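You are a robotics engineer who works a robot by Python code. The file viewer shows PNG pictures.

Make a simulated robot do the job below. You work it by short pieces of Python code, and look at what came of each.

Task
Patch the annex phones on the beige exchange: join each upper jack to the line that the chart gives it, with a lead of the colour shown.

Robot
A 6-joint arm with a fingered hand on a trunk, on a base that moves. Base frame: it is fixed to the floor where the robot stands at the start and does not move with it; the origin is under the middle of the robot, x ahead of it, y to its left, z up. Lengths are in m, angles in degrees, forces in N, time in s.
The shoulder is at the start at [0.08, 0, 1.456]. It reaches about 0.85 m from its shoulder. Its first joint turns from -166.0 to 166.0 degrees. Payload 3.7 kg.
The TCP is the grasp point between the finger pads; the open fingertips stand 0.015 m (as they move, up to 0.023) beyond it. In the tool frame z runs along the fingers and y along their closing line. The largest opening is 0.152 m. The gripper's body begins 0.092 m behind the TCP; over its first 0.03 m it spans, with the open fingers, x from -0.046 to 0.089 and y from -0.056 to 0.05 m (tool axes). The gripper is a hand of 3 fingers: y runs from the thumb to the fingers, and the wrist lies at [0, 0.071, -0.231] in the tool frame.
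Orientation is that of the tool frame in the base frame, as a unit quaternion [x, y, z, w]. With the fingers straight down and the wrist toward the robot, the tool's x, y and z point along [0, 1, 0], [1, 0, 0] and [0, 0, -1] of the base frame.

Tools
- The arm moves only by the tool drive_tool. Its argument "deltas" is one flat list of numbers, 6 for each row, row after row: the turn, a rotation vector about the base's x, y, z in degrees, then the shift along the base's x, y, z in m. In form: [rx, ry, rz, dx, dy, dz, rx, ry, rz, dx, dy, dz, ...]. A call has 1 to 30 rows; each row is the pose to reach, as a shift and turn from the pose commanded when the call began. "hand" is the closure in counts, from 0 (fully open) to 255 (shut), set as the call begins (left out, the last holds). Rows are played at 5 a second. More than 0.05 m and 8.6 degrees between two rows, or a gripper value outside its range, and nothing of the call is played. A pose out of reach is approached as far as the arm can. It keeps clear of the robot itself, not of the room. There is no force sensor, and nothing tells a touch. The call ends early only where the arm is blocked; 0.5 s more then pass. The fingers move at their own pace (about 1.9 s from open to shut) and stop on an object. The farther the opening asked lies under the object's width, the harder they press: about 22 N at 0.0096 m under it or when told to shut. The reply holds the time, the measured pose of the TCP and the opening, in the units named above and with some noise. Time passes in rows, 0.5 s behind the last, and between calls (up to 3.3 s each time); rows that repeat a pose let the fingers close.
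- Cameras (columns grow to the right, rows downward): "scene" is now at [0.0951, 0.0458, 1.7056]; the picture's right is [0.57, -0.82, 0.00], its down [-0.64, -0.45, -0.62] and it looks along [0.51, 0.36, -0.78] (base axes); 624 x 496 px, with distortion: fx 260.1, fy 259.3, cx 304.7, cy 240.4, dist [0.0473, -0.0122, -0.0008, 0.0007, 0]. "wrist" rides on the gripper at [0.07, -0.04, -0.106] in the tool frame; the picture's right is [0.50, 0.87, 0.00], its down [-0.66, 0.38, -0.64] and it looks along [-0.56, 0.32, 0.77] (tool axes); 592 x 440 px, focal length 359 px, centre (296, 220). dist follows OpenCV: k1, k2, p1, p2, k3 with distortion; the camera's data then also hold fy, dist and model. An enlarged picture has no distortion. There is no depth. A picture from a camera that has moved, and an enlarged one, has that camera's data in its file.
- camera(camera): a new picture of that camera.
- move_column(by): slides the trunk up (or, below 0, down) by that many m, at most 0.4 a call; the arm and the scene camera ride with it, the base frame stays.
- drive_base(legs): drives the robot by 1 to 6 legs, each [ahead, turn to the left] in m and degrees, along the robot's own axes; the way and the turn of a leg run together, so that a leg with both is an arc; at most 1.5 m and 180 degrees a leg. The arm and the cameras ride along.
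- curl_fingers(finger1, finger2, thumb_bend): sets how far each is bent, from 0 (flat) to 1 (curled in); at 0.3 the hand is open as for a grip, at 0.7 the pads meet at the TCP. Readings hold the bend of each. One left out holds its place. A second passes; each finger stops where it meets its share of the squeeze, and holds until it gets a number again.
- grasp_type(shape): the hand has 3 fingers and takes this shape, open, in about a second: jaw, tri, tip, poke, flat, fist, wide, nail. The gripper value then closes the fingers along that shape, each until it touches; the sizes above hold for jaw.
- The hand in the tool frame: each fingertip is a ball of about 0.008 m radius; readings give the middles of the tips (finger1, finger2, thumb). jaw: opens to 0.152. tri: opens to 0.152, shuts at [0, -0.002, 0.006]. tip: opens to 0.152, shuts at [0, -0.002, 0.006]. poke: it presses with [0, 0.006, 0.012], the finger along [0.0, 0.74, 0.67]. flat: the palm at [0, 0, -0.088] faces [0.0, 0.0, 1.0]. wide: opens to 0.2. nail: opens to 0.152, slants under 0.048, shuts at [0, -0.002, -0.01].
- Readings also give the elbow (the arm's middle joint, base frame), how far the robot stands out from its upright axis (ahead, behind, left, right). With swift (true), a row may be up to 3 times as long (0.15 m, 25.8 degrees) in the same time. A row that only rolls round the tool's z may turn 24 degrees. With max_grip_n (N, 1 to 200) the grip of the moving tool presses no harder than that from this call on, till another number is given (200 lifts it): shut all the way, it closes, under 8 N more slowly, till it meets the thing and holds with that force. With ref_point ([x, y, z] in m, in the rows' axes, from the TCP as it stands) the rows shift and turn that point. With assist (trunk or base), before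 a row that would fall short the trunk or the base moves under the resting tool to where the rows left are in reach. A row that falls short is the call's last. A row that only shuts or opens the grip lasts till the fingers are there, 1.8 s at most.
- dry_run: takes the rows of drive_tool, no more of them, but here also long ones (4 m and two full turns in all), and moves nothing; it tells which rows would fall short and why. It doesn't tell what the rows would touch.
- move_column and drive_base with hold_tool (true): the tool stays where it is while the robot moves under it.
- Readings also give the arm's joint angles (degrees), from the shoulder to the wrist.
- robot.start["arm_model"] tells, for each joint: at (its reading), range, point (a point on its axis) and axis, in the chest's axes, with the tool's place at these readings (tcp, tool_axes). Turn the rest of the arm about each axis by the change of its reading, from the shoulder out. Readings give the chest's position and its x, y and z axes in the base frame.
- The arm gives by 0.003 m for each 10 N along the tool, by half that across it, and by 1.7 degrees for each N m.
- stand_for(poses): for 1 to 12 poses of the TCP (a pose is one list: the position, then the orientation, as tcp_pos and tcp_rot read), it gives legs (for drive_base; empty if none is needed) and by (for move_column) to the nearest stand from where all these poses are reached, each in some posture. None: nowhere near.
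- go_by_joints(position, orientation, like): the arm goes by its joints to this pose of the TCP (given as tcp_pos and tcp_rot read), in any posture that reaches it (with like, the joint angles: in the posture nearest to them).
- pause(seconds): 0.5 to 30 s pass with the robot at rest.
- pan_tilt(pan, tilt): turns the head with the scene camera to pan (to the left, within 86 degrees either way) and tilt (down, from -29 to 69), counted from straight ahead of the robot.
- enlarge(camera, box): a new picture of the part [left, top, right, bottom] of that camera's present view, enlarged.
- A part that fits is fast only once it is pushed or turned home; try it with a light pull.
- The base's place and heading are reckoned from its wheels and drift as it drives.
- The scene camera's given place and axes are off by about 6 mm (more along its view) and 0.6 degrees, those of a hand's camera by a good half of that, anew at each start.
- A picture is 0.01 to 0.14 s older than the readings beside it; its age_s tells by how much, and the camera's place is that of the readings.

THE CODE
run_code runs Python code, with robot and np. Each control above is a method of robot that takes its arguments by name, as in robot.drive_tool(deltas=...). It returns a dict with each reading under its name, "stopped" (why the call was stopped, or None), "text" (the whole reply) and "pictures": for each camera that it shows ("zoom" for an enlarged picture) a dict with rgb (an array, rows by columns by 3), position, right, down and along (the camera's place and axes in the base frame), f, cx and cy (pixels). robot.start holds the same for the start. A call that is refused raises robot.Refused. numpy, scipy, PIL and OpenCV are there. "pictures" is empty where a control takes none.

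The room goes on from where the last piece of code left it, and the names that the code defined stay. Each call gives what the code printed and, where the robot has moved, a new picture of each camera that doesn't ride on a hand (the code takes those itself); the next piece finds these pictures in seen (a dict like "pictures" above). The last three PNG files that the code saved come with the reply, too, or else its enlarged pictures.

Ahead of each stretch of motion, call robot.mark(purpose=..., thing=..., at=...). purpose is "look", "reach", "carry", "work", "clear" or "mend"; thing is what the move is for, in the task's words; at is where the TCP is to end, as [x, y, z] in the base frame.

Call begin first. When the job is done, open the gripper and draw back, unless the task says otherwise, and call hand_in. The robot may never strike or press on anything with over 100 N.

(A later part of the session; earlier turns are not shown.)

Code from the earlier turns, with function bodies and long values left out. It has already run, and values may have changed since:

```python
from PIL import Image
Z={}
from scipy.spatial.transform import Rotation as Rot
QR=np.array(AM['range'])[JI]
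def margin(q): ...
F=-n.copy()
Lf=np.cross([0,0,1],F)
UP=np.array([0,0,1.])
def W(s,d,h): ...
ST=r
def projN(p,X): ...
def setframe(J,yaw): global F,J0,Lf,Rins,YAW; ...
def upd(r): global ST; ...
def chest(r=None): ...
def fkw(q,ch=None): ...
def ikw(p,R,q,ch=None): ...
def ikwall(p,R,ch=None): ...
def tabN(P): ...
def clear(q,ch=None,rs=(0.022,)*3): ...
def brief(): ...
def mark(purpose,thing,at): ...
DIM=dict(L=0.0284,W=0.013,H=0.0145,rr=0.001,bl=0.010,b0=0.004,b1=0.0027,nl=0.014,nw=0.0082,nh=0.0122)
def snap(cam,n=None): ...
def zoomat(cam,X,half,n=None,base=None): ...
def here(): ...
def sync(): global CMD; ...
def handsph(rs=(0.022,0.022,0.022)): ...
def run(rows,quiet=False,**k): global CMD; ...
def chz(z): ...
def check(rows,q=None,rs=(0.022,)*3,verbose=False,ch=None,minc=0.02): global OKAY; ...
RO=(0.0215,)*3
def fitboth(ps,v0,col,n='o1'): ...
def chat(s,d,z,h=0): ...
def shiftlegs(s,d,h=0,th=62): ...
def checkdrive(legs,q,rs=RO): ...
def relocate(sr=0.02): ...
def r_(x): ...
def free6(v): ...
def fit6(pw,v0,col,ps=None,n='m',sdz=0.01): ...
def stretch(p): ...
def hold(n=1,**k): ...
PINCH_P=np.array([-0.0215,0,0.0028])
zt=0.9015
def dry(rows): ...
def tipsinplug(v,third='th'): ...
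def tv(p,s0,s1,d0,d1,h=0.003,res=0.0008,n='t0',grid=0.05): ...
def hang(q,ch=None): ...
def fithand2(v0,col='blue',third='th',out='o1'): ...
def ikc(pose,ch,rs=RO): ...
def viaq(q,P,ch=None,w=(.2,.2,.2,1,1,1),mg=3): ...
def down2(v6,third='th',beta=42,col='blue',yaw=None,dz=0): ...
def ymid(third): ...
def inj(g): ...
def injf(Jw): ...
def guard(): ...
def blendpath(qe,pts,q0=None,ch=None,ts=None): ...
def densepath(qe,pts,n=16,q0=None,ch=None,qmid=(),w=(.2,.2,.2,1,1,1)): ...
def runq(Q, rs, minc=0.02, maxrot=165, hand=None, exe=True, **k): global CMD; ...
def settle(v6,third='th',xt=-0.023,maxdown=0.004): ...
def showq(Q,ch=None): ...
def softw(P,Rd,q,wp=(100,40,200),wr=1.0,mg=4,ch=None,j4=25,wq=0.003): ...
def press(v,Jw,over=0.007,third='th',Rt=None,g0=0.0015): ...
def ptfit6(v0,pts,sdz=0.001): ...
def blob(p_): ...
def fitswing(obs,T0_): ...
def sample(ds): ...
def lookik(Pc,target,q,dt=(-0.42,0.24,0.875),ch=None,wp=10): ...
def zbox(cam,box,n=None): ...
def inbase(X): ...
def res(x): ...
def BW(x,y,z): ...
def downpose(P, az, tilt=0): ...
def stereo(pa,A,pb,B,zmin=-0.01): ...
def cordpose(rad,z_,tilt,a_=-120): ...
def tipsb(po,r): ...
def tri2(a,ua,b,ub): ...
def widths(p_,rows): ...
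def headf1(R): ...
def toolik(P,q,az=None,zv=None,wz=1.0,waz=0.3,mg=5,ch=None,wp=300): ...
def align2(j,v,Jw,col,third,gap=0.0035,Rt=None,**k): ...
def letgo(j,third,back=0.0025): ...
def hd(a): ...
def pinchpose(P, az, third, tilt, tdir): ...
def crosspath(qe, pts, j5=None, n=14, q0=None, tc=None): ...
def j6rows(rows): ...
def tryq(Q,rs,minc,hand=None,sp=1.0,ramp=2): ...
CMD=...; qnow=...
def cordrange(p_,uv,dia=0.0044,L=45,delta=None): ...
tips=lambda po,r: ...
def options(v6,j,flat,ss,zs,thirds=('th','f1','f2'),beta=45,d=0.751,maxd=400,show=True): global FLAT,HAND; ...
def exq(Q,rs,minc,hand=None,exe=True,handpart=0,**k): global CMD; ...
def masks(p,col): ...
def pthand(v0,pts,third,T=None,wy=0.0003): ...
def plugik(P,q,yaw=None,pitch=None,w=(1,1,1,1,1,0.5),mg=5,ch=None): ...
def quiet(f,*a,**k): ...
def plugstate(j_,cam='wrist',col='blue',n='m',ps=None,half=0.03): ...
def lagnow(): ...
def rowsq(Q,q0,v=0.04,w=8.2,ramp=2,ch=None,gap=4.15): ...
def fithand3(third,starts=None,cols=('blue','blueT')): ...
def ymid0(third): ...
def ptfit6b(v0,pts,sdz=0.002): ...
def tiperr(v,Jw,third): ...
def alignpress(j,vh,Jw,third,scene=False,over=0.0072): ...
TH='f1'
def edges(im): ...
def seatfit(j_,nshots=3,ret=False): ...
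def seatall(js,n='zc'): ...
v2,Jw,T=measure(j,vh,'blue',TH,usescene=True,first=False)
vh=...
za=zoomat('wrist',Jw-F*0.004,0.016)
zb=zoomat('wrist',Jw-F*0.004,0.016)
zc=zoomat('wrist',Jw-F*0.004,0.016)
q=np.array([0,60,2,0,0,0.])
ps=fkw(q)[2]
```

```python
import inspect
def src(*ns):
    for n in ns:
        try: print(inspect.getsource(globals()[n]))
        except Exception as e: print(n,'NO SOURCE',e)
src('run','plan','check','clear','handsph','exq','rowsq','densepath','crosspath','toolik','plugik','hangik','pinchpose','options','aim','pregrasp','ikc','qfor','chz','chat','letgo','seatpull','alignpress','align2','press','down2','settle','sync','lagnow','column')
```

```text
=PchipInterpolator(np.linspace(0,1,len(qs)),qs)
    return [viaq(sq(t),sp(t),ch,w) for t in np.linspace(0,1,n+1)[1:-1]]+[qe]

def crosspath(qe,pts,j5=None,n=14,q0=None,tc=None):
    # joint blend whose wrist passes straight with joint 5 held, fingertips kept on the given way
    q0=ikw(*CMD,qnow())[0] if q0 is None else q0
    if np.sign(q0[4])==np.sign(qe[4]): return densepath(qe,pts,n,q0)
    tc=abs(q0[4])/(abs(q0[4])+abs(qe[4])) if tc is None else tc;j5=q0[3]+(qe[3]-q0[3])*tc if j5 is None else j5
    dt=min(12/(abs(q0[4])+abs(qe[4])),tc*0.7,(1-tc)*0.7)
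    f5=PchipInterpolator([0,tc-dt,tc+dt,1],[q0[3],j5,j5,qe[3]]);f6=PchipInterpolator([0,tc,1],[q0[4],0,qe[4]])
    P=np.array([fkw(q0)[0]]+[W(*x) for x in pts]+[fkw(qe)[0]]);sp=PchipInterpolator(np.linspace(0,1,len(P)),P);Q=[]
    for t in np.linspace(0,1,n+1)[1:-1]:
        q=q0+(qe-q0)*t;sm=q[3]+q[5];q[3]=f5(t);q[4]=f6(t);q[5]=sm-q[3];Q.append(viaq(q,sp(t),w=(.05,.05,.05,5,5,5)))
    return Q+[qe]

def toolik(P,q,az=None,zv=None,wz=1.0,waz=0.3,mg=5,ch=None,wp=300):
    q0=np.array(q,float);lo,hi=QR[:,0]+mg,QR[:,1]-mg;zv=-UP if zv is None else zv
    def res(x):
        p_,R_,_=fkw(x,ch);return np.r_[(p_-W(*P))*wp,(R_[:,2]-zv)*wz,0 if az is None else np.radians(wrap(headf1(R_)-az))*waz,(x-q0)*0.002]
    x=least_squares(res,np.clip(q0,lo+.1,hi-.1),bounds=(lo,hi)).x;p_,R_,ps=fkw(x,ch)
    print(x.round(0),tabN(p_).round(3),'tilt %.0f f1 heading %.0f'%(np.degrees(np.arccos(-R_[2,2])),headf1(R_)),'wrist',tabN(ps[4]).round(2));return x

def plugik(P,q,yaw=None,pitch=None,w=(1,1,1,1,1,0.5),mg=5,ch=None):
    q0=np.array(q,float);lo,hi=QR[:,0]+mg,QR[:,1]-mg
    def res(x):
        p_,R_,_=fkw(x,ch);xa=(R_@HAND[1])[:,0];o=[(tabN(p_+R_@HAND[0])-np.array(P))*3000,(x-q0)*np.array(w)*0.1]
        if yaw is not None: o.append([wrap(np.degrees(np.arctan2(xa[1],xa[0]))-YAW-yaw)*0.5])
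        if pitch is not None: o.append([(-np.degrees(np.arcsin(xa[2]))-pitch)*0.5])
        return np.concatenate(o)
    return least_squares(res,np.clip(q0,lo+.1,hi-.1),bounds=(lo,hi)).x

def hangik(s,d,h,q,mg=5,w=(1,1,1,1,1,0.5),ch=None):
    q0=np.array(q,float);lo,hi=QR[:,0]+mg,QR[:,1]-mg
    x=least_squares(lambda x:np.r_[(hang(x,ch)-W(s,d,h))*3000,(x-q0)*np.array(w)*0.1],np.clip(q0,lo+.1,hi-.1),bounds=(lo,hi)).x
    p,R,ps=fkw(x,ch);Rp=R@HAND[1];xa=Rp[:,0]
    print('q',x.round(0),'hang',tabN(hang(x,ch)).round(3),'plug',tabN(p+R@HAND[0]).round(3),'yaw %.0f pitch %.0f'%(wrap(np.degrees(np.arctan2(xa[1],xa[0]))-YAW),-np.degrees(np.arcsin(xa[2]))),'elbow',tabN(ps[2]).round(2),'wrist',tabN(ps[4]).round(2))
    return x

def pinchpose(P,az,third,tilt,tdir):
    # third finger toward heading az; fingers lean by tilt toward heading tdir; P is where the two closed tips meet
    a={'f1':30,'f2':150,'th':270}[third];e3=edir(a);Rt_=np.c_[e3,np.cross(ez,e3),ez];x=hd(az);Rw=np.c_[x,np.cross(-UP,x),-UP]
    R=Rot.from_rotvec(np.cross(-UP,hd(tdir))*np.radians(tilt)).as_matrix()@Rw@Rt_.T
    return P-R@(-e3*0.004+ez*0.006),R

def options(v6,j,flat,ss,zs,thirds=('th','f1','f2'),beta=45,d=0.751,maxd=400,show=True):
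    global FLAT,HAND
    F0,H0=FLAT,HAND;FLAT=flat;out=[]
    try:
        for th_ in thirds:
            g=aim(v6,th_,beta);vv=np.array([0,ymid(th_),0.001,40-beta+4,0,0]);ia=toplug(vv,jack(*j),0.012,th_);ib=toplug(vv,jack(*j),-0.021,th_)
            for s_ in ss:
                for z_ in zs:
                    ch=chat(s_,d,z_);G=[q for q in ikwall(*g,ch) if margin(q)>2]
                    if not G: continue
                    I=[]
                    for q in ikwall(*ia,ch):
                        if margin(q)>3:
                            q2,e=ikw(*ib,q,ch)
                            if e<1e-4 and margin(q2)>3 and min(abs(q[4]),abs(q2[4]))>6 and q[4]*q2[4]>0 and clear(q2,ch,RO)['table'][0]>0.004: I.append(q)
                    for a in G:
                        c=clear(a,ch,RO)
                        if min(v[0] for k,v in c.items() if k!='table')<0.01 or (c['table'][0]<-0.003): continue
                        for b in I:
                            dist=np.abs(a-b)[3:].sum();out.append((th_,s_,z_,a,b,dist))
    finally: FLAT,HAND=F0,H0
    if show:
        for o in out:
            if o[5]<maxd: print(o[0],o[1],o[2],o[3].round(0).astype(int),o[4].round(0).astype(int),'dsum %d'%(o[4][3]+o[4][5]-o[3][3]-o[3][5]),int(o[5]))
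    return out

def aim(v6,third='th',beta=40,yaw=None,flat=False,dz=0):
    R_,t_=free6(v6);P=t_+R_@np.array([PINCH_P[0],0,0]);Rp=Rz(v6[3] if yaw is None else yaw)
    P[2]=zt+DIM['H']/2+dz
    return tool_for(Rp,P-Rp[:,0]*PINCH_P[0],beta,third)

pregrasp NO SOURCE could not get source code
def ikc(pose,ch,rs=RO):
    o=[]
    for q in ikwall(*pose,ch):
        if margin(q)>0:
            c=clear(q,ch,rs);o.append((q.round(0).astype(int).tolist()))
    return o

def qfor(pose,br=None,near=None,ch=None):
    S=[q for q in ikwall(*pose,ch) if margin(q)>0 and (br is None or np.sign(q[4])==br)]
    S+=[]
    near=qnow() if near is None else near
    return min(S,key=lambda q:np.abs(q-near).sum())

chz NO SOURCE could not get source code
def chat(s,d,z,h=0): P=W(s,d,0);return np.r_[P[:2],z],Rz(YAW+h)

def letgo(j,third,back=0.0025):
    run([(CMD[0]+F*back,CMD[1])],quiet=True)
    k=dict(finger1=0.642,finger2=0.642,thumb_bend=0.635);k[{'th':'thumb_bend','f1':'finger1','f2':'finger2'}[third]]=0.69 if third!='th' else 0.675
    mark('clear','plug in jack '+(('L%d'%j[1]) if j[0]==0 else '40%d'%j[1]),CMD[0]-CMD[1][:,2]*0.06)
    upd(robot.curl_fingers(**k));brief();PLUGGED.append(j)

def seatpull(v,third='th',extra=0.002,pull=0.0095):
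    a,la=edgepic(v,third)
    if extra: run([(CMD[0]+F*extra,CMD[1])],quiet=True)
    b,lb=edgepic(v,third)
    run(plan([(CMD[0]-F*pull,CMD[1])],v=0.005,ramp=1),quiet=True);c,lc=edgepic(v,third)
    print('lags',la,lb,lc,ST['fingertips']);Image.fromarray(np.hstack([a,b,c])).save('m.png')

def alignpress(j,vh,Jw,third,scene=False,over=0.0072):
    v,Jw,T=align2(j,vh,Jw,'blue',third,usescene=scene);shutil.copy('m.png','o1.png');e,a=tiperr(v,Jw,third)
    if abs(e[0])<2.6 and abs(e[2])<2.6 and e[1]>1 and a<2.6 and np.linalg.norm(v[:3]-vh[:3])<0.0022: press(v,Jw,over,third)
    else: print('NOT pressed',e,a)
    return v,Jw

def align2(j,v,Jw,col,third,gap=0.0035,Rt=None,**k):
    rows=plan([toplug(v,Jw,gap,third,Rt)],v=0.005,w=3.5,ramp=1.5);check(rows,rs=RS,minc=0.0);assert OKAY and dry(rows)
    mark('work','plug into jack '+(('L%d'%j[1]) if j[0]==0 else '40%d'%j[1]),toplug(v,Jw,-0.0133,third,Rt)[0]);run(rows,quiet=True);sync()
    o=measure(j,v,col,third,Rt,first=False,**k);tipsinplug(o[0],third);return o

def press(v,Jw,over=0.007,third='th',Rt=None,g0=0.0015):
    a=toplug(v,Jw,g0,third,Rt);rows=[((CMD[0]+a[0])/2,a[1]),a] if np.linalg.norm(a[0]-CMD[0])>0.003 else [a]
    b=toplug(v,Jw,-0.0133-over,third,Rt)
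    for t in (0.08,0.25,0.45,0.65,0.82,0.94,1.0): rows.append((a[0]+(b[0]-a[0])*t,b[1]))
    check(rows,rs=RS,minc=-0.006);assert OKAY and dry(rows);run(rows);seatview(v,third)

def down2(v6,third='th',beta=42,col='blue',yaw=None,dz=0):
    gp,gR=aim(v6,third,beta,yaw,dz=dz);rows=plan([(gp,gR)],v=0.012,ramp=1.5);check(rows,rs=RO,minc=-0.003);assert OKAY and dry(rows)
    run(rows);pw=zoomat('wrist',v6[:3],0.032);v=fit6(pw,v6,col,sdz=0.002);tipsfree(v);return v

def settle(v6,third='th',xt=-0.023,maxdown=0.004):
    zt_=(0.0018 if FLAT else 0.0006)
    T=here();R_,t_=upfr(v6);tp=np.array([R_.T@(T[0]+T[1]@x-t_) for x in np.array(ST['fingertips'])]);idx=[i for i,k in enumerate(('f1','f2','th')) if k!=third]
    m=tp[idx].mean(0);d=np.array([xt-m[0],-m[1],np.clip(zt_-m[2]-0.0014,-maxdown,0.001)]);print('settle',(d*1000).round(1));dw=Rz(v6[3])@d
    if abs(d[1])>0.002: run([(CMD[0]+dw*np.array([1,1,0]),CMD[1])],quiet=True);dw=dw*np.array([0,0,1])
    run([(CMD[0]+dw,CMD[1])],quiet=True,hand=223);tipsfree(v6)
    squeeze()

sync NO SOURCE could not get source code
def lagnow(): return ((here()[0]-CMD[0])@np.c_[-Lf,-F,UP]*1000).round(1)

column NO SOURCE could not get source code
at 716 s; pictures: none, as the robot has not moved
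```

```python
guard()
print(ST['fingertips'],qnow().round(0),QR.tolist(),DIM)
def jawpose(P,yaw,al,ga,yc=-0.008,zc=0.006,side=1):
    # plug centre P (world), plug heading yaw (table); fingers on the plug's left side if side=1; al leans the wrist to the finger side, ga to the nose
    a=hd(yaw);y=np.cross(UP,a)*side;z=-UP;R=np.c_[np.cross(y,z),y,z]
    R=Rot.from_rotvec(np.cross(UP,a)*np.radians(ga)).as_matrix()@Rot.from_rotvec(np.cross(UP,y)*np.radians(al)).as_matrix()@R
    return P-R@np.array([0,yc,zc]),R
print(hd(0),F,hd(90),Lf)
PG=W(0.530,0.006,0.009)
for s_ in (0.30,0.35,0.40,0.45):
  for z_ in (1.16,1.22,1.27,1.33):
    for al,ga in ((0,10),(5,10),(8,10),(5,16),(8,16)):
        ch=chat(s_,0.745,z_);po=jawpose(PG,92,al,ga)
        for q in ikwall(*po,ch):
            if margin(q)>1:
                c=clear(q,ch,RO);w=fkw(q,ch)[2]
                print(s_,z_,al,ga,q.round(0).astype(int),'wrist',tabN(w[4]).round(2),{k:v[0] for k,v in c.items() if v[0]<0.06 and k!='table'})
```

```text
[[0.0118, 0.0065, 0.0052], [-0.0166, 0.0102, 0.0071], [0.0001, -0.0214, 0.0078]] [-10.  36.  70. -52. -83.  29.] [[-164.0, 164.0], [-66.0, 124.0], [2.0, 147.0], [-164.0, 164.0], [-115.0, 55.0], [-172.0, 172.0]] {'L': 0.0273, 'W': 0.0125, 'H': 0.015, 'rr': 0.001, 'bl': 0.011, 'b0': 0.0045, 'b1': 0.0027, 'nl': 0.0133, 'nw': 0.0078, 'nh': 0.0115, 'c': 0.002, 'nt': 0.003, 'cw': 0.0014}
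[0.9878 0.1557 0.    ] [0.9878 0.1557 0.    ] [-0.1557  0.9878  0.    ] [-0.1557  0.9878  0.    ]
0.3 1.16 5 10 [ 19  70  40   9 -65 154] wrist [0.49 0.11 0.23] {'exch': 0.008, 'chart': 0.035, 'plugs': 0.039}
0.3 1.16 8 10 [ 20  67  47  10 -66 154] wrist [0.5  0.12 0.23] {'exch': 0.012, 'chart': 0.032, 'plugs': 0.039}
0.3 1.16 5 16 [ 17  67  46   3 -66 154] wrist [0.47 0.11 0.23] {'exch': -0.002, 'chart': 0.057, 'plugs': 0.029}
0.3 1.16 8 16 [ 17  64  52   5 -66 153] wrist [0.47 0.12 0.22] {'exch': 0.005, 'chart': 0.052, 'plugs': 0.03}
0.3 1.22 5 10 [ 19  67  34  10 -56 153] wrist [0.49 0.11 0.23] {'exch': 0.008, 'chart': 0.034, 'plugs': 0.039}
0.3 1.22 8 10 [ 20  63  43  11 -58 152] wrist [0.5  0.12 0.23] {'exch': 0.012, 'chart': 0.032, 'plugs': 0.039}
0.3 1.22 5 16 [ 17  63  41   3 -57 154] wrist [0.47 0.11 0.23] {'exch': -0.002, 'chart': 0.056, 'plugs': 0.029}
0.3 1.22 8 16 [ 17  60  48   5 -58 153] wrist [0.47 0.12 0.22] {'exch': 0.005, 'chart': 0.052, 'plugs': 0.03}
0.3 1.27 5 10 [ 19  69  20  12 -44 150] wrist [0.49 0.11 0.23] {'exch': 0.008, 'chart': 0.033, 'plugs': 0.039}
0.3 1.27 8 10 [ 20  61  35  13 -49 150] wrist [0.5  0.12 0.23] {'exch': 0.012, 'chart': 0.031, 'plugs': 0.039}
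0.3 1.27 5 16 [ 17  63  32   4 -47 153] wrist [0.47 0.11 0.23] {'exch': -0.002, 'chart': 0.055, 'plugs': 0.029}
0.3 1.27 8 16 [ 17  58  41   6 -49 152] wrist [0.47 0.12 0.22] {'exch': 0.005, 'chart': 0.052, 'plugs': 0.03}
0.35 1.16 0 10 [ 14  73  36   3 -68 161] wrist [0.49 0.09 0.24] {'exch': 0.006, 'chart': 0.038, 'plugs': 0.038}
0.35 1.16 5 10 [ 14  66  50   5 -70 160] wrist [0.49 0.11 0.23] {'exch': 0.008, 'chart': 0.032, 'plugs': 0.039}
0.35 1.16 8 10 [ 15  63  56   6 -70 159] wrist [0.5  0.12 0.23] {'exch': 0.012, 'chart': 0.029, 'plugs': 0.039}
0.35 1.16 5 16 [ 12  64  53  -1 -70 159] wrist [0.47 0.11 0.23] {'exch': -0.002, 'chart': 0.054, 'plugs': 0.029}
0.35 1.16 8 16 [ 13  61  59   1 -70 158] wrist [0.47 0.12 0.22] {'exch': 0.005, 'chart': 0.05, 'plugs': 0.03}
0.35 1.22 0 10 [ 14  70  30   3 -59 160] wrist [0.49 0.09 0.24] {'exch': 0.006, 'chart': 0.037, 'plugs': 0.038}
0.35 1.22 5 10 [ 14  62  46   5 -62 159] wrist [0.49 0.11 0.23] {'exch': 0.008, 'chart': 0.031, 'plugs': 0.039}
0.35 1.22 8 10 [ 15  58  53   7 -62 158] wrist [0.5  0.12 0.23] {'exch': 0.012, 'chart': 0.028, 'plugs': 0.039}
0.35 1.22 5 16 [ 12  60  50  -1 -62 159] wrist [0.47 0.11 0.23] {'exch': -0.002, 'chart': 0.053, 'plugs': 0.029}
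0.35 1.22 8 16 [ 13  56  55   1 -62 158] wrist [0.47 0.12 0.22] {'exch': 0.005, 'chart': 0.049, 'plugs': 0.03}
0.35 1.27 5 10 [ 14  60  39   6 -54 158] wrist [0.49 0.11 0.23] {'exch': 0.008, 'chart': 0.03, 'plugs': 0.039}
0.35 1.27 8 10 [ 15  56  46   7 -54 157] wrist [0.5  0.12 0.23] {'exch': 0.012, 'chart': 0.028, 'plugs': 0.039}
0.35 1.27 5 16 [ 12  58  43  -1 -53 159] wrist [0.47 0.11 0.23] {'exch': -0.002, 'chart': 0.052, 'plugs': 0.029}
0.35 1.27 8 16 [ 13  54  49   1 -54 158] wrist [0.47 0.12 0.22] {'exch': 0.005, 'chart': 0.049, 'plugs': 0.03}
0.35 1.33 8 10 [ 15  57  31   9 -40 154] wrist [0.5  0.12 0.23] {'exch': 0.012, 'chart': 0.027, 'plugs': 0.039}
0.35 1.33 5 16 [ 12  60  24  -2 -37 160] wrist [0.47 0.11 0.23] {'exch': -0.002, 'chart': 0.051, 'plugs': 0.029}
0.35 1.33 8 16 [ 13  54  36   1 -40 158] wrist [0.47 0.12 0.22] {'exch': 0.005, 'chart': 0.048, 'plugs': 0.03}
0.4 1.16 0 10 [  9  69  44  -1 -72 165] wrist [0.49 0.09 0.24] {'exch': 0.006, 'chart': 0.033, 'plugs': 0.038}
0.4 1.16 5 10 [  9  63  56   1 -73 165] wrist [0.49 0.11 0.23] {'exch': 0.008, 'chart': 0.029, 'plugs': 0.039}
0.4 1.16 8 10 [ 10  60  61   2 -73 164] wrist [0.5  0.12 0.23] {'exch': 0.012, 'chart': 0.026, 'plugs': 0.039}
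0.4 1.16 5 16 [  7  62  58  -5 -73 164] wrist [0.47 0.11 0.23] {'exch': -0.002, 'chart': 0.05, 'plugs': 0.029}
0.4 1.16 8 16 [  8  59  63  -4 -72 163] wrist [0.47 0.12 0.22] {'exch': 0.005, 'chart': 0.047, 'plugs': 0.03}
0.4 1.22 0 10 [  9  65  40  -1 -64 165] wrist [0.49 0.09 0.24] {'exch': 0.006, 'chart': 0.032, 'plugs': 0.038}
0.4 1.22 5 10 [  9  59  53   1 -66 164] wrist [0.49 0.11 0.23] {'exch': 0.008, 'chart': 0.028, 'plugs': 0.039}
0.4 1.22 8 10 [ 10  56  58   2 -65 164] wrist [0.5  0.12 0.23] {'exch': 0.012, 'chart': 0.025, 'plugs': 0.039}
0.4 1.22 5 16 [  7  57  54  -5 -65 164] wrist [0.47 0.11 0.23] {'exch': -0.002, 'chart': 0.049, 'plugs': 0.029}
0.4 1.22 8 16 [  8  54  60  -4 -64 163] wrist [0.47 0.12 0.22] {'exch': 0.005, 'chart': 0.046, 'plugs': 0.03}
0.4 1.27 0 10 [  9  64  32  -1 -55 166] wrist [0.49 0.09 0.24] {'exch': 0.006, 'chart': 0.033, 'plugs': 0.038}
0.4 1.27 5 10 [  9  56  47   1 -57 164] wrist [0.49 0.11 0.23] {'exch': 0.008, 'chart': 0.027, 'plugs': 0.039}
0.4 1.27 8 10 [ 10  53  53   3 -57 163] wrist [0.5  0.12 0.23] {'exch': 0.012, 'chart': 0.024, 'plugs': 0.039}
0.4 1.27 5 16 [  7  55  49  -5 -57 165] wrist [0.47 0.11 0.23] {'exch': -0.002, 'chart': 0.048, 'plugs': 0.029}
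0.4 1.27 8 16 [  8  52  54  -4 -56 164] wrist [0.47 0.12 0.22] {'exch': 0.005, 'chart': 0.045, 'plugs': 0.03}
0.4 1.33 5 10 [  9  57  33   2 -44 164] wrist [0.49 0.11 0.23] {'exch': 0.008, 'chart': 0.026, 'plugs': 0.039}
0.4 1.33 8 10 [ 10  52  41   3 -45 162] wrist [0.5  0.12 0.23] {'exch': 0.012, 'chart': 0.024, 'plugs': 0.039}
0.4 1.33 5 16 [  7  55  35  -7 -43 167] wrist [0.47 0.11 0.23] {'exch': -0.002, 'chart': 0.047, 'plugs': 0.029}
0.4 1.33 8 16 [  8  51  43  -5 -44 165] wrist [0.47 0.12 0.22] {'exch': 0.005, 'chart': 0.045, 'plugs': 0.03}
0.45 1.16 0 10 [  4  68  48  -4 -75 170] wrist [0.49 0.09 0.24] {'exch': 0.006, 'chart': 0.026, 'plugs': 0.038}
0.45 1.16 5 10 [  4  62  59  -3 -75 169] wrist [0.49 0.11 0.23] {'exch': 0.008, 'chart': 0.023, 'plugs': 0.039}
0.45 1.16 8 10 [  5  59  64  -2 -75 169] wrist [0.5  0.12 0.23] {'exch': 0.012, 'chart': 0.022, 'plugs': 0.039}
0.45 1.16 5 16 [  2  61  60  -9 -75 168] wrist [0.47 0.11 0.23] {'exch': -0.002, 'chart': 0.043, 'plugs': 0.029}
0.45 1.16 8 16 [  2  58  65  -8 -74 167] wrist [0.47 0.12 0.22] {'exch': 0.005, 'chart': 0.041, 'plugs': 0.03}
0.45 1.22 0 10 [  4  63  44  -4 -67 170] wrist [0.49 0.09 0.24] {'exch': 0.006, 'chart': 0.025, 'plugs': 0.038}
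0.45 1.22 5 10 [  4  57  56  -3 -67 169] wrist [0.49 0.11 0.23] {'exch': 0.008, 'chart': 0.024, 'plugs': 0.039}
0.45 1.22 8 10 [  5  54  61  -2 -67 169] wrist [0.5  0.12 0.23] {'exch': 0.012, 'chart': 0.022, 'plugs': 0.039}
0.45 1.22 5 16 [  2  56  57  -9 -67 169] wrist [0.47 0.11 0.23] {'exch': -0.002, 'chart': 0.043, 'plugs': 0.029}
0.45 1.22 8 16 [  2  53  62  -8 -66 168] wrist [0.47 0.12 0.22] {'exch': 0.005, 'chart': 0.042, 'plugs': 0.03}
0.45 1.27 5 10 [  4  55  51  -3 -59 170] wrist [0.49 0.11 0.23] {'exch': 0.008, 'chart': 0.024, 'plugs': 0.039}
0.45 1.27 8 10 [  5  51  56  -2 -59 169] wrist [0.5  0.12 0.23] {'exch': 0.012, 'chart': 0.021, 'plugs': 0.039}
0.45 1.27 5 16 [  2  54  51 -10 -59 171] wrist [0.47 0.11 0.23] {'exch': -0.002, 'chart': 0.044, 'plugs': 0.029}
0.45 1.27 8 16 [  2  51  57  -9 -58 170] wrist [0.47 0.12 0.22] {'exch': 0.005, 'chart': 0.041, 'plugs': 0.03}
0.45 1.33 5 10 [  4  54  38  -3 -47 171] wrist [0.49 0.11 0.23] {'exch': 0.008, 'chart': 0.022, 'plugs': 0.039}
0.45 1.33 8 10 [  5  50  46  -2 -47 170] wrist [0.5  0.12 0.23] {'exch': 0.012, 'chart': 0.02, 'plugs': 0.039}
at 716 s; pictures: none, as the robot has not moved
```

```python
hs=handsph(RO);print(type(hs));
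try:
    for x in hs: print(np.round(x[0],3) if hasattr(x[0],'__len__') else x,end=' ');print(x[1:] if hasattr(x[0],'__len__') else '')
except Exception as e: print(hs)
out=[]
for s_ in (0.28,0.32,0.36):
  for z_ in (1.22,1.27,1.327):
    ch=chat(s_,0.745,z_)
    for al in (0,4,8,12,16):
      for ga in (3,6,9,12):
        po=jawpose(PG,92,al,ga);q,e=ikw(*po,np.array([14,60,40,6,-54,158.]),ch)
        if e<1e-4 and margin(q)>3 and q[2]>18:
            c=clear(q,ch,RO);out.append((min(c['exch'][0],c['chart'][0]),s_,z_,al,ga,q.round(0),c['exch'],c['chart']))
for o in sorted(out,key=lambda o:-o[0])[:16]: print(o)
```

```text
<class 'list'>
[0.019 0.011 0.006] (0.009, 'tip')
[ 0.025  0.015 -0.003] (0.01, 'fing')
[ 0.032  0.018 -0.012] (0.01, 'fing')
[ 0.039  0.023 -0.027] (0.01, 'fing')
[ 0.047  0.027 -0.042] (0.01, 'fing')
[ 0.039  0.022 -0.065] (0.01, 'fing')
[ 0.031  0.018 -0.088] (0.01, 'fing')
[-0.019  0.011  0.006] (0.009, 'tip')
[-0.025  0.015 -0.003] (0.01, 'fing')
[-0.032  0.018 -0.012] (0.01, 'fing')
[-0.039  0.023 -0.027] (0.01, 'fing')
[-0.047  0.027 -0.042] (0.01, 'fing')
[-0.039  0.022 -0.065] (0.01, 'fing')
[-0.031  0.018 -0.088] (0.01, 'fing')
[-0.    -0.022  0.006] (0.009, 'tip')
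[-0.    -0.029 -0.003] (0.01, 'fing')
[-0.    -0.037 -0.012] (0.01, 'fing')
[-0.    -0.045 -0.027] (0.01, 'fing')
[-0.    -0.054 -0.042] (0.01, 'fing')
[-0.    -0.045 -0.065] (0.01, 'fing')
[-0.    -0.036 -0.088] (0.01, 'fing')
[ 0.038  0.    -0.1  ] (0.012, 'palm')
[ 0.038  0.    -0.13 ] (0.012, 'palm')
[ 0.033  0.019 -0.1  ] (0.012, 'palm')
[ 0.033  0.019 -0.13 ] (0.012, 'palm')
[ 0.019  0.033 -0.1  ] (0.012, 'palm')
[ 0.019  0.033 -0.13 ] (0.012, 'palm')
[ 0.     0.038 -0.1  ] (0.012, 'palm')
[ 0.     0.038 -0.13 ] (0.012, 'palm')
[-0.019  0.033 -0.1  ] (0.012, 'palm')
[-0.019  0.033 -0.13 ] (0.012, 'palm')
[-0.033  0.019 -0.1  ] (0.012, 'palm')
[-0.033  0.019 -0.13 ] (0.012, 'palm')
[-0.038  0.    -0.1  ] (0.012, 'palm')
[-0.038  0.    -0.13 ] (0.012, 'palm')
[-0.033 -0.019 -0.1  ] (0.012, 'palm')
[-0.033 -0.019 -0.13 ] (0.012, 'palm')
[-0.019 -0.033 -0.1  ] (0.012, 'palm')
[-0.019 -0.033 -0.13 ] (0.012, 'palm')
[-0.    -0.038 -0.1  ] (0.012, 'palm')
[-0.    -0.038 -0.13 ] (0.012, 'palm')
[ 0.019 -0.033 -0.1  ] (0.012, 'palm')
[ 0.019 -0.033 -0.13 ] (0.012, 'palm')
[ 0.033 -0.019 -0.1  ] (0.012, 'palm')
[ 0.033 -0.019 -0.13 ] (0.012, 'palm')
[ 0.073 -0.042 -0.108] (0.016, 'cam')
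[ 0.     0.026 -0.177] (0.038, 'flange')
(0.022, 0.28, 1.22, 16, 12, array([ 22.,  55.,  55.,  17., -55., 147.]), (0.022, 'palm'), (0.026, 'wrist'))
(0.022, 0.28, 1.27, 16, 12, array([ 22.,  53.,  48.,  19., -47., 144.]), (0.022, 'palm'), (0.026, 'wrist'))
(0.022, 0.28, 1.327, 16, 12, array([ 22.,  55.,  33.,  25., -34., 136.]), (0.022, 'palm'), (0.026, 'wrist'))
(0.022, 0.32, 1.22, 16, 12, array([ 18.,  52.,  62.,  12., -58., 152.]), (0.022, 'palm'), (0.026, 'wrist'))
(0.022, 0.32, 1.27, 16, 12, array([ 18.,  50.,  56.,  14., -50., 150.]), (0.022, 'palm'), (0.026, 'wrist'))
(0.022, 0.32, 1.327, 16, 12, array([ 18.,  49.,  44.,  17., -39., 145.]), (0.022, 'palm'), (0.026, 'wrist'))
(0.022, 0.36, 1.22, 16, 12, array([ 14.,  50.,  67.,   8., -60., 157.]), (0.022, 'palm'), (0.026, 'wrist'))
(0.022, 0.36, 1.27, 16, 12, array([ 14.,  47.,  61.,   9., -52., 156.]), (0.022, 'palm'), (0.026, 'wrist'))
(0.022, 0.36, 1.327, 16, 12, array([ 14.,  46.,  51.,  11., -41., 153.]), (0.022, 'palm'), (0.026, 'wrist'))
(0.02, 0.28, 1.22, 12, 9, array([ 23.,  61.,  46.,  17., -56., 148.]), (0.02, 'palm'), (0.023, 'wrist'))
(0.02, 0.28, 1.27, 12, 9, array([ 23.,  59.,  37.,  19., -47., 145.]), (0.02, 'palm'), (0.023, 'wrist'))
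(0.02, 0.32, 1.22, 12, 9, array([ 19.,  57.,  54.,  13., -60., 154.]), (0.02, 'palm'), (0.023, 'wrist'))
(0.02, 0.32, 1.27, 12, 9, array([ 19.,  55.,  48.,  14., -52., 151.]), (0.02, 'palm'), (0.023, 'wrist'))
(0.02, 0.32, 1.327, 12, 9, array([ 19.,  55.,  34.,  18., -39., 146.]), (0.02, 'palm'), (0.023, 'wrist'))
(0.02, 0.36, 1.22, 12, 9, array([ 15.,  54.,  60.,   9., -62., 158.]), (0.02, 'palm'), (0.021, 'fore'))
(0.02, 0.36, 1.27, 12, 9, array([ 15.,  51.,  54.,  10., -54., 157.]), (0.02, 'palm'), (0.021, 'fore'))
at 716 s; pictures: none, as the robot has not moved
```

```python
chG=chat(0.355,0.745,chest()[0][2]);poG=jawpose(PG,92,10,8);qG,e=ikw(*poG,np.array([14,60,40,6,-54,158.]),chG);print(qG.round(0),e,clear(qG,chG,RO))
# travel pose: the same grip, raised and drawn back
poT=(poG[0]+UP*0.31-F*0.20+Lf*0.10,poG[1]);qT,e=ikw(*poT,qG,chG);print(qT.round(0),e,tabN(fkw(qT)[0]).round(3),tabN(fkw(qT)[2][4]).round(3),tabN(fkw(qT)[2][2]).round(3))
for al in (10,25,40):
    po=jawpose(PG+UP*0.31-F*0.20+Lf*0.10,100,al,8);q,e=ikw(*po,qG,chG);print(al,q.round(0),e)
```

```text
[ 15.  54.  38.  12. -42. 154.] 4.260307136526032e-06 {'table': (-0.006, 'tip'), 'exch': (0.019, 'palm'), 'chart': (0.019, 'fore'), 'plugs': (0.044, 'palm')}
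[   8.   58.  122.    3. -130.  170.] 4.5950562885139715e-09 [0.162 0.22  0.323] [0.136 0.331 0.536] [0.132 0.366 0.274]
10 [  11.   58.  122.   14. -130.  170.] 4.686879754540864e-09
25 [  16.   50.  135.   23. -119.  173.] 2.237439166257441e-08
40 [  21.   40.  144.   30. -103.  174.] 1.4188626602516349e-07
at 716 s; pictures: none, as the robot has not moved
```

```python
qT=viaq(np.array([10,30,85,10,-75,156.]),W(0.17,0.14,0.31),w=(.05,.05,.05,1,.3,1));pT,RT,psT=fkw(qT)
print(qT.round(0),tabN(pT).round(3),'tilt',np.degrees(np.arccos(-RT[2,2])).round(0),'wrist',tabN(psT[4]).round(2),'elbow',tabN(psT[2]).round(2),clear(qT,None,RO))
q0=ikw(*CMD,qnow())[0];zb=CMD[1][:,2]
qa=ikw(CMD[0]-zb*0.015,CMD[1],q0)[0];qb=ikw(CMD[0]-zb*0.04,CMD[1],qa)[0];print(tabN(fkw(qb)[0]).round(3),qb.round(0))
Q=[qa,qb]+densepath(qT,[(0.125,0.10,0.19),(0.14,0.135,0.25)],n=14,q0=qb)
RS=tuple(np.hypot(*x[:2]) for x in ST['fingertips'])
qr=exq(Q,RS,0.01,exe=False)
for q in qr[::2]: print(q.round(0),tabN(fkw(q)[0]).round(3),{k:v[0] for k,v in clear(q,None,RS).items() if v[0]<0.06})
legs=shiftlegs(0.355,0.747,th=66);checkdrive(legs,qT)
```

```text
[  9.  32. 133.  10. -75. 156.] [0.17 0.14 0.31] tilt 53.0 wrist [0.14 0.36 0.4 ] elbow [0.12 0.46 0.15] {'table': (0.107, 'elbow'), 'exch': (0.146, 'tip'), 'chart': (0.341, 'fing'), 'plugs': (0.16, 'tip')}
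[0.146 0.059 0.153] [-14.  31.  80. -53. -89.  28.]
OK [] rows 25 ikerr 0.0000 margin 14 (24, 2) maxstep 7 q_end [  9.  32. 133.  10. -75. 156.] {'table': (0.063, 'cam', 0), 'exch': (0.014, 'tip', 0), 'plugs': (0.002, 'tip', 0)}
parts [13, 14]
[-11.  35.  73. -53. -85.  28.] [0.164 0.036 0.153] {'exch': 0.014, 'plugs': 0.002}
[-15.  30.  83. -51. -88.  33.] [0.14  0.066 0.158] {'exch': 0.044, 'plugs': 0.028}
[-15.  28.  88. -45. -87.  45.] [0.133 0.077 0.166] {'exch': 0.055, 'plugs': 0.041}
[-16.  27.  94. -39. -86.  57.] [0.128 0.088 0.176] {'plugs': 0.052}
[-16.  27.  99. -34. -85.  68.] [0.125 0.098 0.187] {}
[-15.  26. 105. -28. -84.  79.] [0.125 0.108 0.2  ] {}
[-14.  26. 112. -23. -83.  89.] [0.128 0.119 0.214] {}
[-12.  26. 118. -18. -81. 100.] [0.133 0.128 0.23 ] {}
[ -9.  27. 123. -12. -80. 111.] [0.139 0.135 0.247] {}
[ -5.  28. 127.  -6. -79. 123.] [0.146 0.136 0.263] {}
[ -0.  29. 130.  -0. -77. 136.] [0.154 0.137 0.281] {}
[  6.  31. 132.   7. -76. 149.] [0.164 0.139 0.3  ] {}
[  9.  32. 133.  10. -75. 156.] [0.17 0.14 0.31] {}
[[-0.07, 65.9], [-0.224, 0.0], [-0.05, -66.0], [0.19, 0.0]] {'table': (0.107, 'elbow'), 'exch': (0.144, 'tip'), 'chart': (0.091, 'fing'), 'plugs': (0.157, 'tip')}
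at 716 s; pictures: none, as the robot has not moved
```

```python
qT=viaq(np.array([5,30,110,0,-80,140.]),W(0.15,0.11,0.30),w=(.05,.05,.05,1,.3,1));print(qT.round(0),tabN(fkw(qT)[0]).round(3))
Q=[qa,qb]+densepath(qT,[(0.125,0.095,0.19),(0.133,0.112,0.25)],n=14,q0=qb)
rows,qr=rowsq(Q,q0);check(rows,rs=RS,minc=0.01);print(len(rows),max(np.degrees(Rot.from_matrix(R@CMD[1].T).magnitude()) for _,R in rows))
assert OKAY and len(rows)<=30 and dry(rows)
mark('clear','plug in jack 405',rows[-1][0]);run(rows,max_grip_n=200);sync()
p=snap('scene');tv(p,-0.25,0.65,-0.1,0.47,n='t0')
legs=shiftlegs(0.355,0.747,th=66);checkdrive(legs,qnow())
```

```text
[  0.  37. 123.   0. -80. 140.] [0.15 0.11 0.3 ]
OK [] rows 23 ikerr 0.0000 margin 24 (22, 2) maxstep 6 q_end [  0.  37. 123.   0. -80. 140.] {'table': (0.062, 'cam', 1), 'exch': (0.013, 'tip', 0), 'plugs': (0.002, 'tip', 0)}
23 155.74655789198601
t 720.9 stop None tcp(s,d,h) [152.3 109.2 300.9] err(s,d,h) [ 2.3 -0.8  0.9] rot err [ 0.15 -0.32 -0.14] q [  0.5  36.8 123.3   0.2 -79.5 140. ] chest z 1.3267 w 0.0158 r [13.5 19.8 21.3] bend [0.67, 0.64, 0.64]
sync [ 0.6 -1.5  0.7] [ 0.14 -0.21 -0.04]
[[-0.07, 65.9], [-0.224, 0.0], [-0.05, -66.0], [0.19, 0.0]] {'table': (0.125, 'elbow'), 'exch': (0.109, 'tip'), 'chart': (0.11, 'fing'), 'plugs': (0.131, 'tip')}
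at 721 s; pictures: scene, t0.png
```

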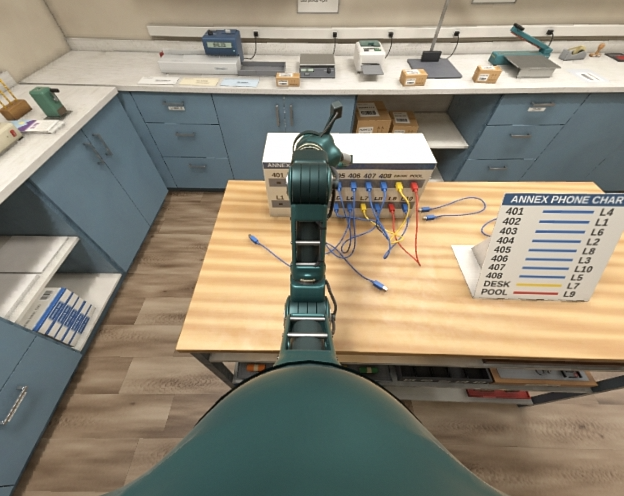

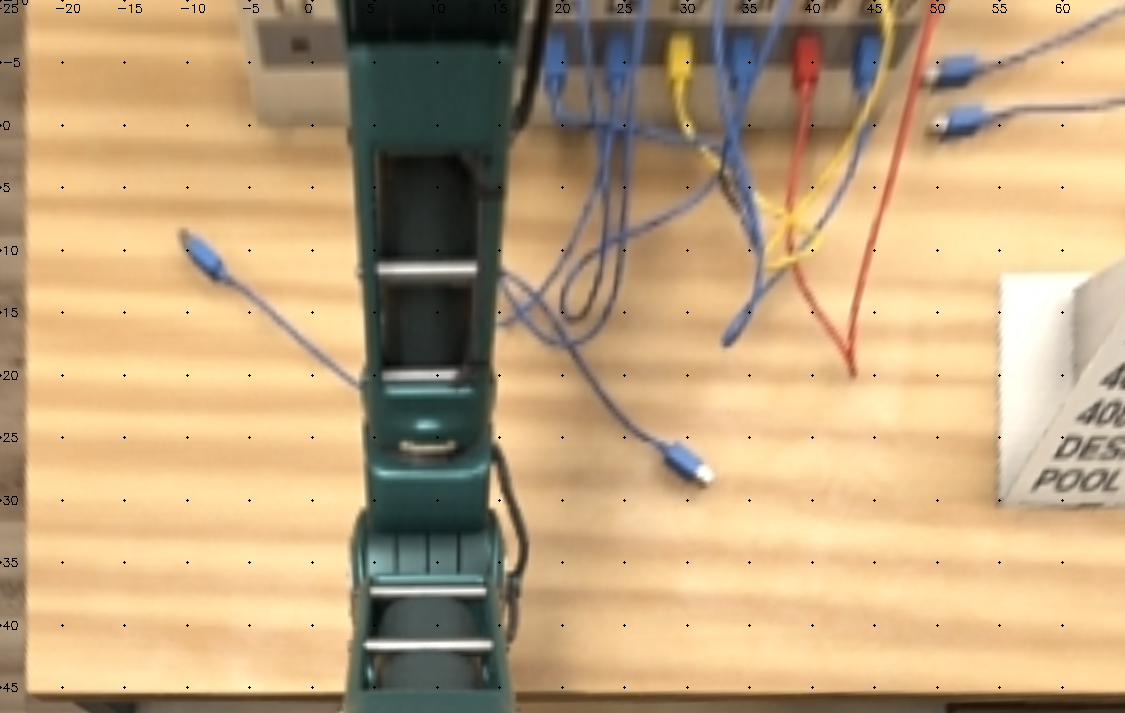

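```python
mark('reach','blue lead for 404 and L2',W(0.42,0.11,0.30))
upd(robot.drive_base(legs=legs));CMD=here();brief();old=relocate()
p=snap('scene');zoomat('scene',W(0.62,0.0,0.0),0.2,'z1')
```

```text
t 729.9 stop None tcp(s,d,h) [449.3 105.1 299.7] err(s,d,h) [-0.  -0.3  0.5] rot err [ 0.06  0.09 -0.07] q [  0.4  37.  123.3   0.1 -79.8 139.9] chest z 1.3284 w 0.0158 r [13.5 19.8 21.3] bend [0.67, 0.64, 0.64]
8 shift [ 0.6 -7.6] yaw -0.02 rms mm 0.04
stand [0.3541 0.743  0.4269] -2.0602591709490214
at 730 s; pictures: scene, z1.png
```

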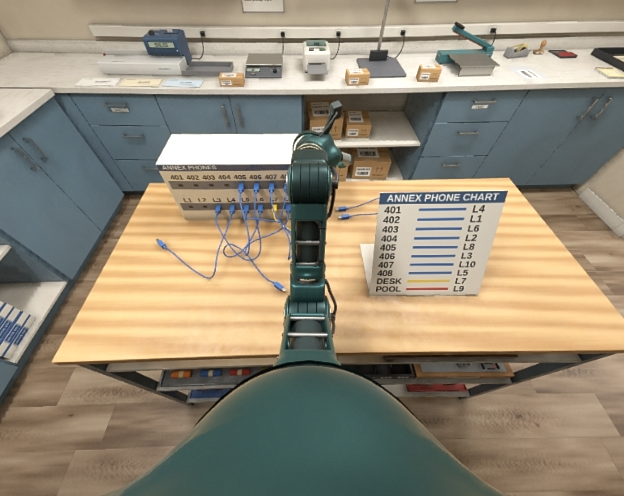

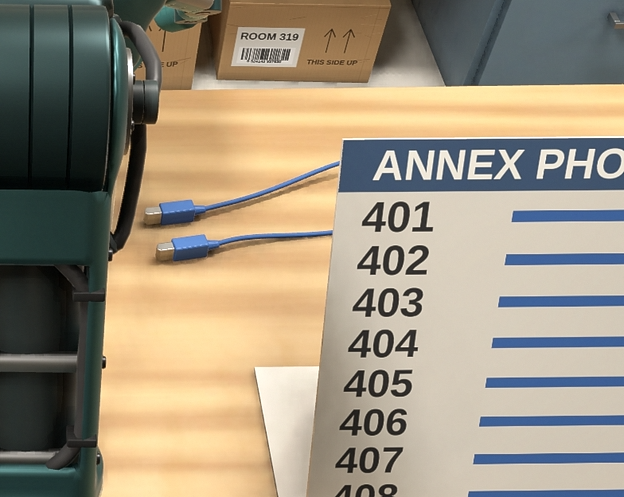

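```python
p=zoomat('scene',W(0.525,-0.012,0.007),0.05,'z0')
v0=np.r_[W(0.524,0.006,0.0075),YAW+92,0,0];v0b=np.r_[W(0.517,-0.033,0.0075),YAW+100,0,0]
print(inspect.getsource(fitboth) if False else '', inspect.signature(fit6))
FLAT=False;USEEXC=False
p1=zoomat('scene',v0[:3],0.032);vG=fit6(p1,v0,'blueT',n='o1',sdz=0.0005);print(tabN(vG[:3]),vG[3]-YAW,vG[4:])
p2=zoomat('scene',v0b[:3],0.032);vG2=fit6(p2,v0b,'blueT',n='o2',sdz=0.0005);print(tabN(vG2[:3]),vG2[3]-YAW,vG2[4:])
pc=zoomat('scene',W(0.5525,0.157,0.256),0.04);im=Image.fromarray(pc['rgb']);from PIL import ImageDraw
d=ImageDraw.Draw(im);u,v=projN(pc,W(0.5525,0.157,0.256));d.ellipse([u-3,v-3,u+3,v+3],outline='red');im.save('z0.png')
```

```text
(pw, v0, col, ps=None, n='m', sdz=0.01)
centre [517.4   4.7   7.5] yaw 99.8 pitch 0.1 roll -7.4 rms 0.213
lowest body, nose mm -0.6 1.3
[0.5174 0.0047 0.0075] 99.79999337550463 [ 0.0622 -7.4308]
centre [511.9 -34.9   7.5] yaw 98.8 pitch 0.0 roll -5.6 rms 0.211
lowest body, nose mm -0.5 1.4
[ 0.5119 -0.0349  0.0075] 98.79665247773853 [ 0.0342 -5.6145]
at 730 s; pictures: o1.png, o2.png, z0.png
```

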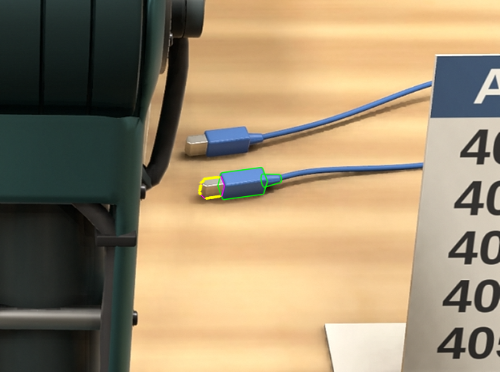

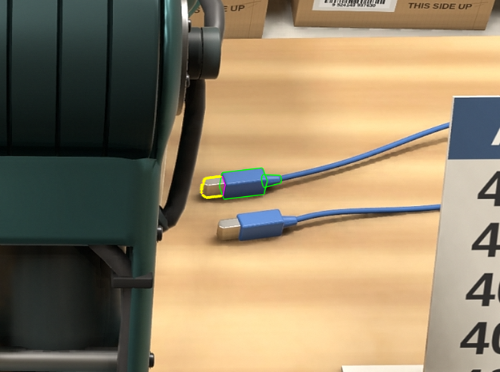

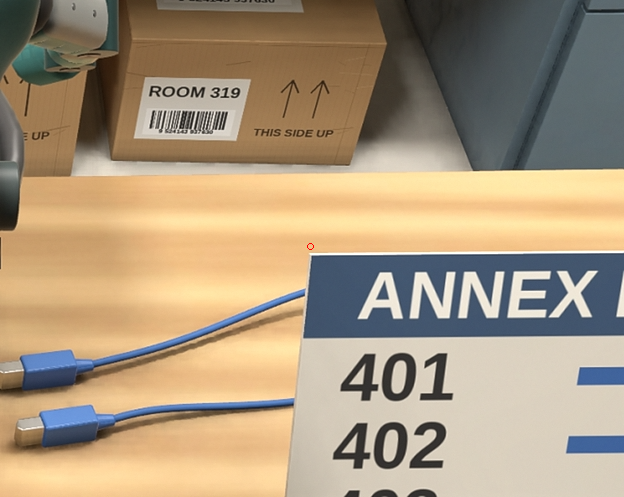

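```python
R_,t_=free6(vG);print(tabN(t_),PINCH_P)
yG=vG[3]-YAW;PG=vG[:3]-hd(yG)*0.002;PG[2]=zt+0.0105
out=[]
for dy in (-6,0):
 for al in (6,8,10,12,14,16):
  for ga in (0,2,4,6,8,10):
    po=jawpose(PG,yG+dy,al,ga);q,e=ikw(*po,qG)
    if e<1e-4 and margin(q)>3 and q[2]>15:
        c=clear(q,None,(0.014,0.014,0.028));out.append((min(c['exch'][0],c['chart'][0]),dy,al,ga,q.round(0),c['exch'],c['chart'],c['plugs']))
for al in (6,8,10,12,14,16):
    for o in sorted([o for o in out if o[2]==al],key=lambda o:-o[0])[:3]: print(o)
print([tabN(x).round(3) for x in fkw(qG)[2]])
```

```text
[0.504  0.007  0.0075] [-0.0215  0.      0.0028]
(0.012, -6, 6, 4, array([ 13.,  63.,  20.,  18., -39., 150.]), (0.012, 'palm'), (0.013, 'fore'), (0.041, 'palm'))
(0.01, 0, 6, 6, array([ 14.,  62.,  22.,  22., -42., 141.]), (0.011, 'palm'), (0.01, 'fore'), (0.04, 'palm'))
(0.009, 0, 6, 8, array([ 13.,  60.,  27.,  18., -43., 143.]), (0.009, 'palm'), (0.017, 'fore'), (0.036, 'palm'))
(0.012, -6, 8, 4, array([ 14.,  58.,  31.,  17., -43., 151.]), (0.014, 'palm'), (0.012, 'fore'), (0.042, 'palm'))
(0.012, 0, 8, 8, array([ 13.,  56.,  34.,  19., -45., 143.]), (0.012, 'palm'), (0.015, 'fore'), (0.037, 'palm'))
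(0.011, -6, 8, 6, array([ 13.,  57.,  33.,  15., -43., 152.]), (0.011, 'palm'), (0.019, 'fore'), (0.038, 'palm'))
(0.013, -6, 10, 6, array([ 13.,  54.,  39.,  16., -44., 152.]), (0.013, 'palm'), (0.018, 'fore'), (0.038, 'palm'))
(0.013, 0, 10, 8, array([ 14.,  53.,  39.,  21., -45., 143.]), (0.015, 'palm'), (0.013, 'fore'), (0.038, 'palm'))
(0.012, 0, 10, 10, array([ 13.,  52.,  41.,  18., -45., 143.]), (0.012, 'palm'), (0.02, 'fore'), (0.035, 'palm'))
(0.016, -6, 12, 6, array([ 13.,  51.,  43.,  17., -44., 151.]), (0.016, 'palm'), (0.017, 'fore'), (0.039, 'palm'))
(0.015, 0, 12, 10, array([ 13.,  50.,  45.,  20., -45., 142.]), (0.015, 'palm'), (0.018, 'fore'), (0.036, 'palm'))
(0.013, -6, 12, 8, array([ 13.,  51.,  44.,  14., -44., 152.]), (0.013, 'palm'), (0.024, 'fore'), (0.035, 'palm'))
(0.016, -6, 14, 6, array([ 14.,  49.,  46.,  18., -44., 150.]), (0.018, 'palm'), (0.016, 'wrist'), (0.04, 'palm'))
(0.016, -6, 14, 8, array([ 13.,  48.,  48.,  16., -43., 151.]), (0.016, 'palm'), (0.022, 'wrist'), (0.036, 'palm'))
(0.015, 0, 14, 10, array([ 14.,  48.,  48.,  22., -45., 141.]), (0.017, 'palm'), (0.015, 'wrist'), (0.037, 'palm'))
(0.019, -6, 16, 8, array([ 13.,  47.,  50.,  17., -43., 150.]), (0.019, 'palm'), (0.019, 'wrist'), (0.038, 'palm'))
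(0.017, -6, 16, 10, array([ 13.,  46.,  52.,  15., -42., 150.]), (0.017, 'palm'), (0.025, 'wrist'), (0.034, 'palm'))
(0.012, -6, 16, 6, array([ 14.,  47.,  49.,  20., -43., 149.]), (0.021, 'palm'), (0.012, 'wrist'), (0.042, 'palm'))
[array([0.357, 0.663, 0.525]), array([0.357, 0.663, 0.427]), array([0.446, 0.38 , 0.254]), array([0.472, 0.299, 0.222]), array([0.525, 0.13 , 0.227]), array([0.531, 0.076, 0.182])]
at 730 s; pictures: none, as the robot has not moved
```

```python
out=[]
for z_ in (1.328,1.27,1.2):
 ch=chz(z_)
 for dy in (-16,-11,-6):
  for al in (0,3,6,9,12):
   for ga in (-6,-4,-2,0,2,4,6):
    po=jawpose(PG,yG+dy,al,ga);q,e=ikw(*po,qG,ch)
    if e<1e-4 and margin(q)>3 and q[2]>15:
        c=clear(q,ch,(0.014,0.014,0.028));out.append((min(c['exch'][0],c['chart'][0]),z_,dy,al,ga,q.round(0),c['exch'],c['chart']))
for z_ in (1.328,1.27,1.2):
  for dy in (-16,-11,-6):
    for o in sorted([o for o in out if o[1]==z_ and o[2]==dy],key=lambda o:-o[0])[:2]: print(o)
import dis
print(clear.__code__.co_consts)
```

```text
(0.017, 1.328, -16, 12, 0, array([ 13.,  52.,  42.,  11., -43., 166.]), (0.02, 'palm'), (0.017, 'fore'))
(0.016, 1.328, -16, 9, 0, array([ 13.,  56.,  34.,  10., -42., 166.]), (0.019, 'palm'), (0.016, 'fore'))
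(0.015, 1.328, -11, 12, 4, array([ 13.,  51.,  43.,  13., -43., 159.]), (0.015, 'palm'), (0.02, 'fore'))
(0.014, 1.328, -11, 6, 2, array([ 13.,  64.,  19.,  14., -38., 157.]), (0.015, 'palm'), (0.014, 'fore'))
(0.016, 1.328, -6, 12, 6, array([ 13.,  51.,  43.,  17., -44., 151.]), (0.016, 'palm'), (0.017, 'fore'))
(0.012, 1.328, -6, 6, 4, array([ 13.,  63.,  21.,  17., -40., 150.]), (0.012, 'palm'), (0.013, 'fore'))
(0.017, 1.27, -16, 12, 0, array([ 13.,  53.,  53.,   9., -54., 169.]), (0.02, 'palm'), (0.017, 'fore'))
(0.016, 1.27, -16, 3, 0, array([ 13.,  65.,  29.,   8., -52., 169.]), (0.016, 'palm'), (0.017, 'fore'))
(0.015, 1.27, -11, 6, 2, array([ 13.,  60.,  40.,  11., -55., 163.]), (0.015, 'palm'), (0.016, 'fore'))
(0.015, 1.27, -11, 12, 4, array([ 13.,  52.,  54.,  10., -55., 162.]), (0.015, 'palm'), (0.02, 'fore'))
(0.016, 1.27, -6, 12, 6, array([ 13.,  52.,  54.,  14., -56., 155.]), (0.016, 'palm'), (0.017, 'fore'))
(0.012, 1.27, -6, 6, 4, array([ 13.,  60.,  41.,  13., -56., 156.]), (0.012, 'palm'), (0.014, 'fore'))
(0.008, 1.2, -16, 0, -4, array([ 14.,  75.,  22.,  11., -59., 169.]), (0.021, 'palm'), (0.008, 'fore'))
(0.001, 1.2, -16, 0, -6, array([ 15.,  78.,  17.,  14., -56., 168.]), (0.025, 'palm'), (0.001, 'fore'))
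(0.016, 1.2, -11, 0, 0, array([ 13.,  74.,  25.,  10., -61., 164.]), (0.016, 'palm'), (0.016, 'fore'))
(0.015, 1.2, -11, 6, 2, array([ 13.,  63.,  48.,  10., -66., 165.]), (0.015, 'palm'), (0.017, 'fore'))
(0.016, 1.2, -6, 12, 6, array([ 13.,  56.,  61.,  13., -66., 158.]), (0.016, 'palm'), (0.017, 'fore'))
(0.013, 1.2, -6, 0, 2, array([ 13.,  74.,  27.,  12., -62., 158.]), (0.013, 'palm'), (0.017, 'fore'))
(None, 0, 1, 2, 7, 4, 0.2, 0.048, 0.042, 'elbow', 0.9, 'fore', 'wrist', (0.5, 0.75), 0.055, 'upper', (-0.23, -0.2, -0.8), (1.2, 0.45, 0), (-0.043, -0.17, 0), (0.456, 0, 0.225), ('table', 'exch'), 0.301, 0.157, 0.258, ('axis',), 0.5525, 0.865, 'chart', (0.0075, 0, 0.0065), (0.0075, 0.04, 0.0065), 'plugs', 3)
at 730 s; pictures: none, as the robot has not moved
```

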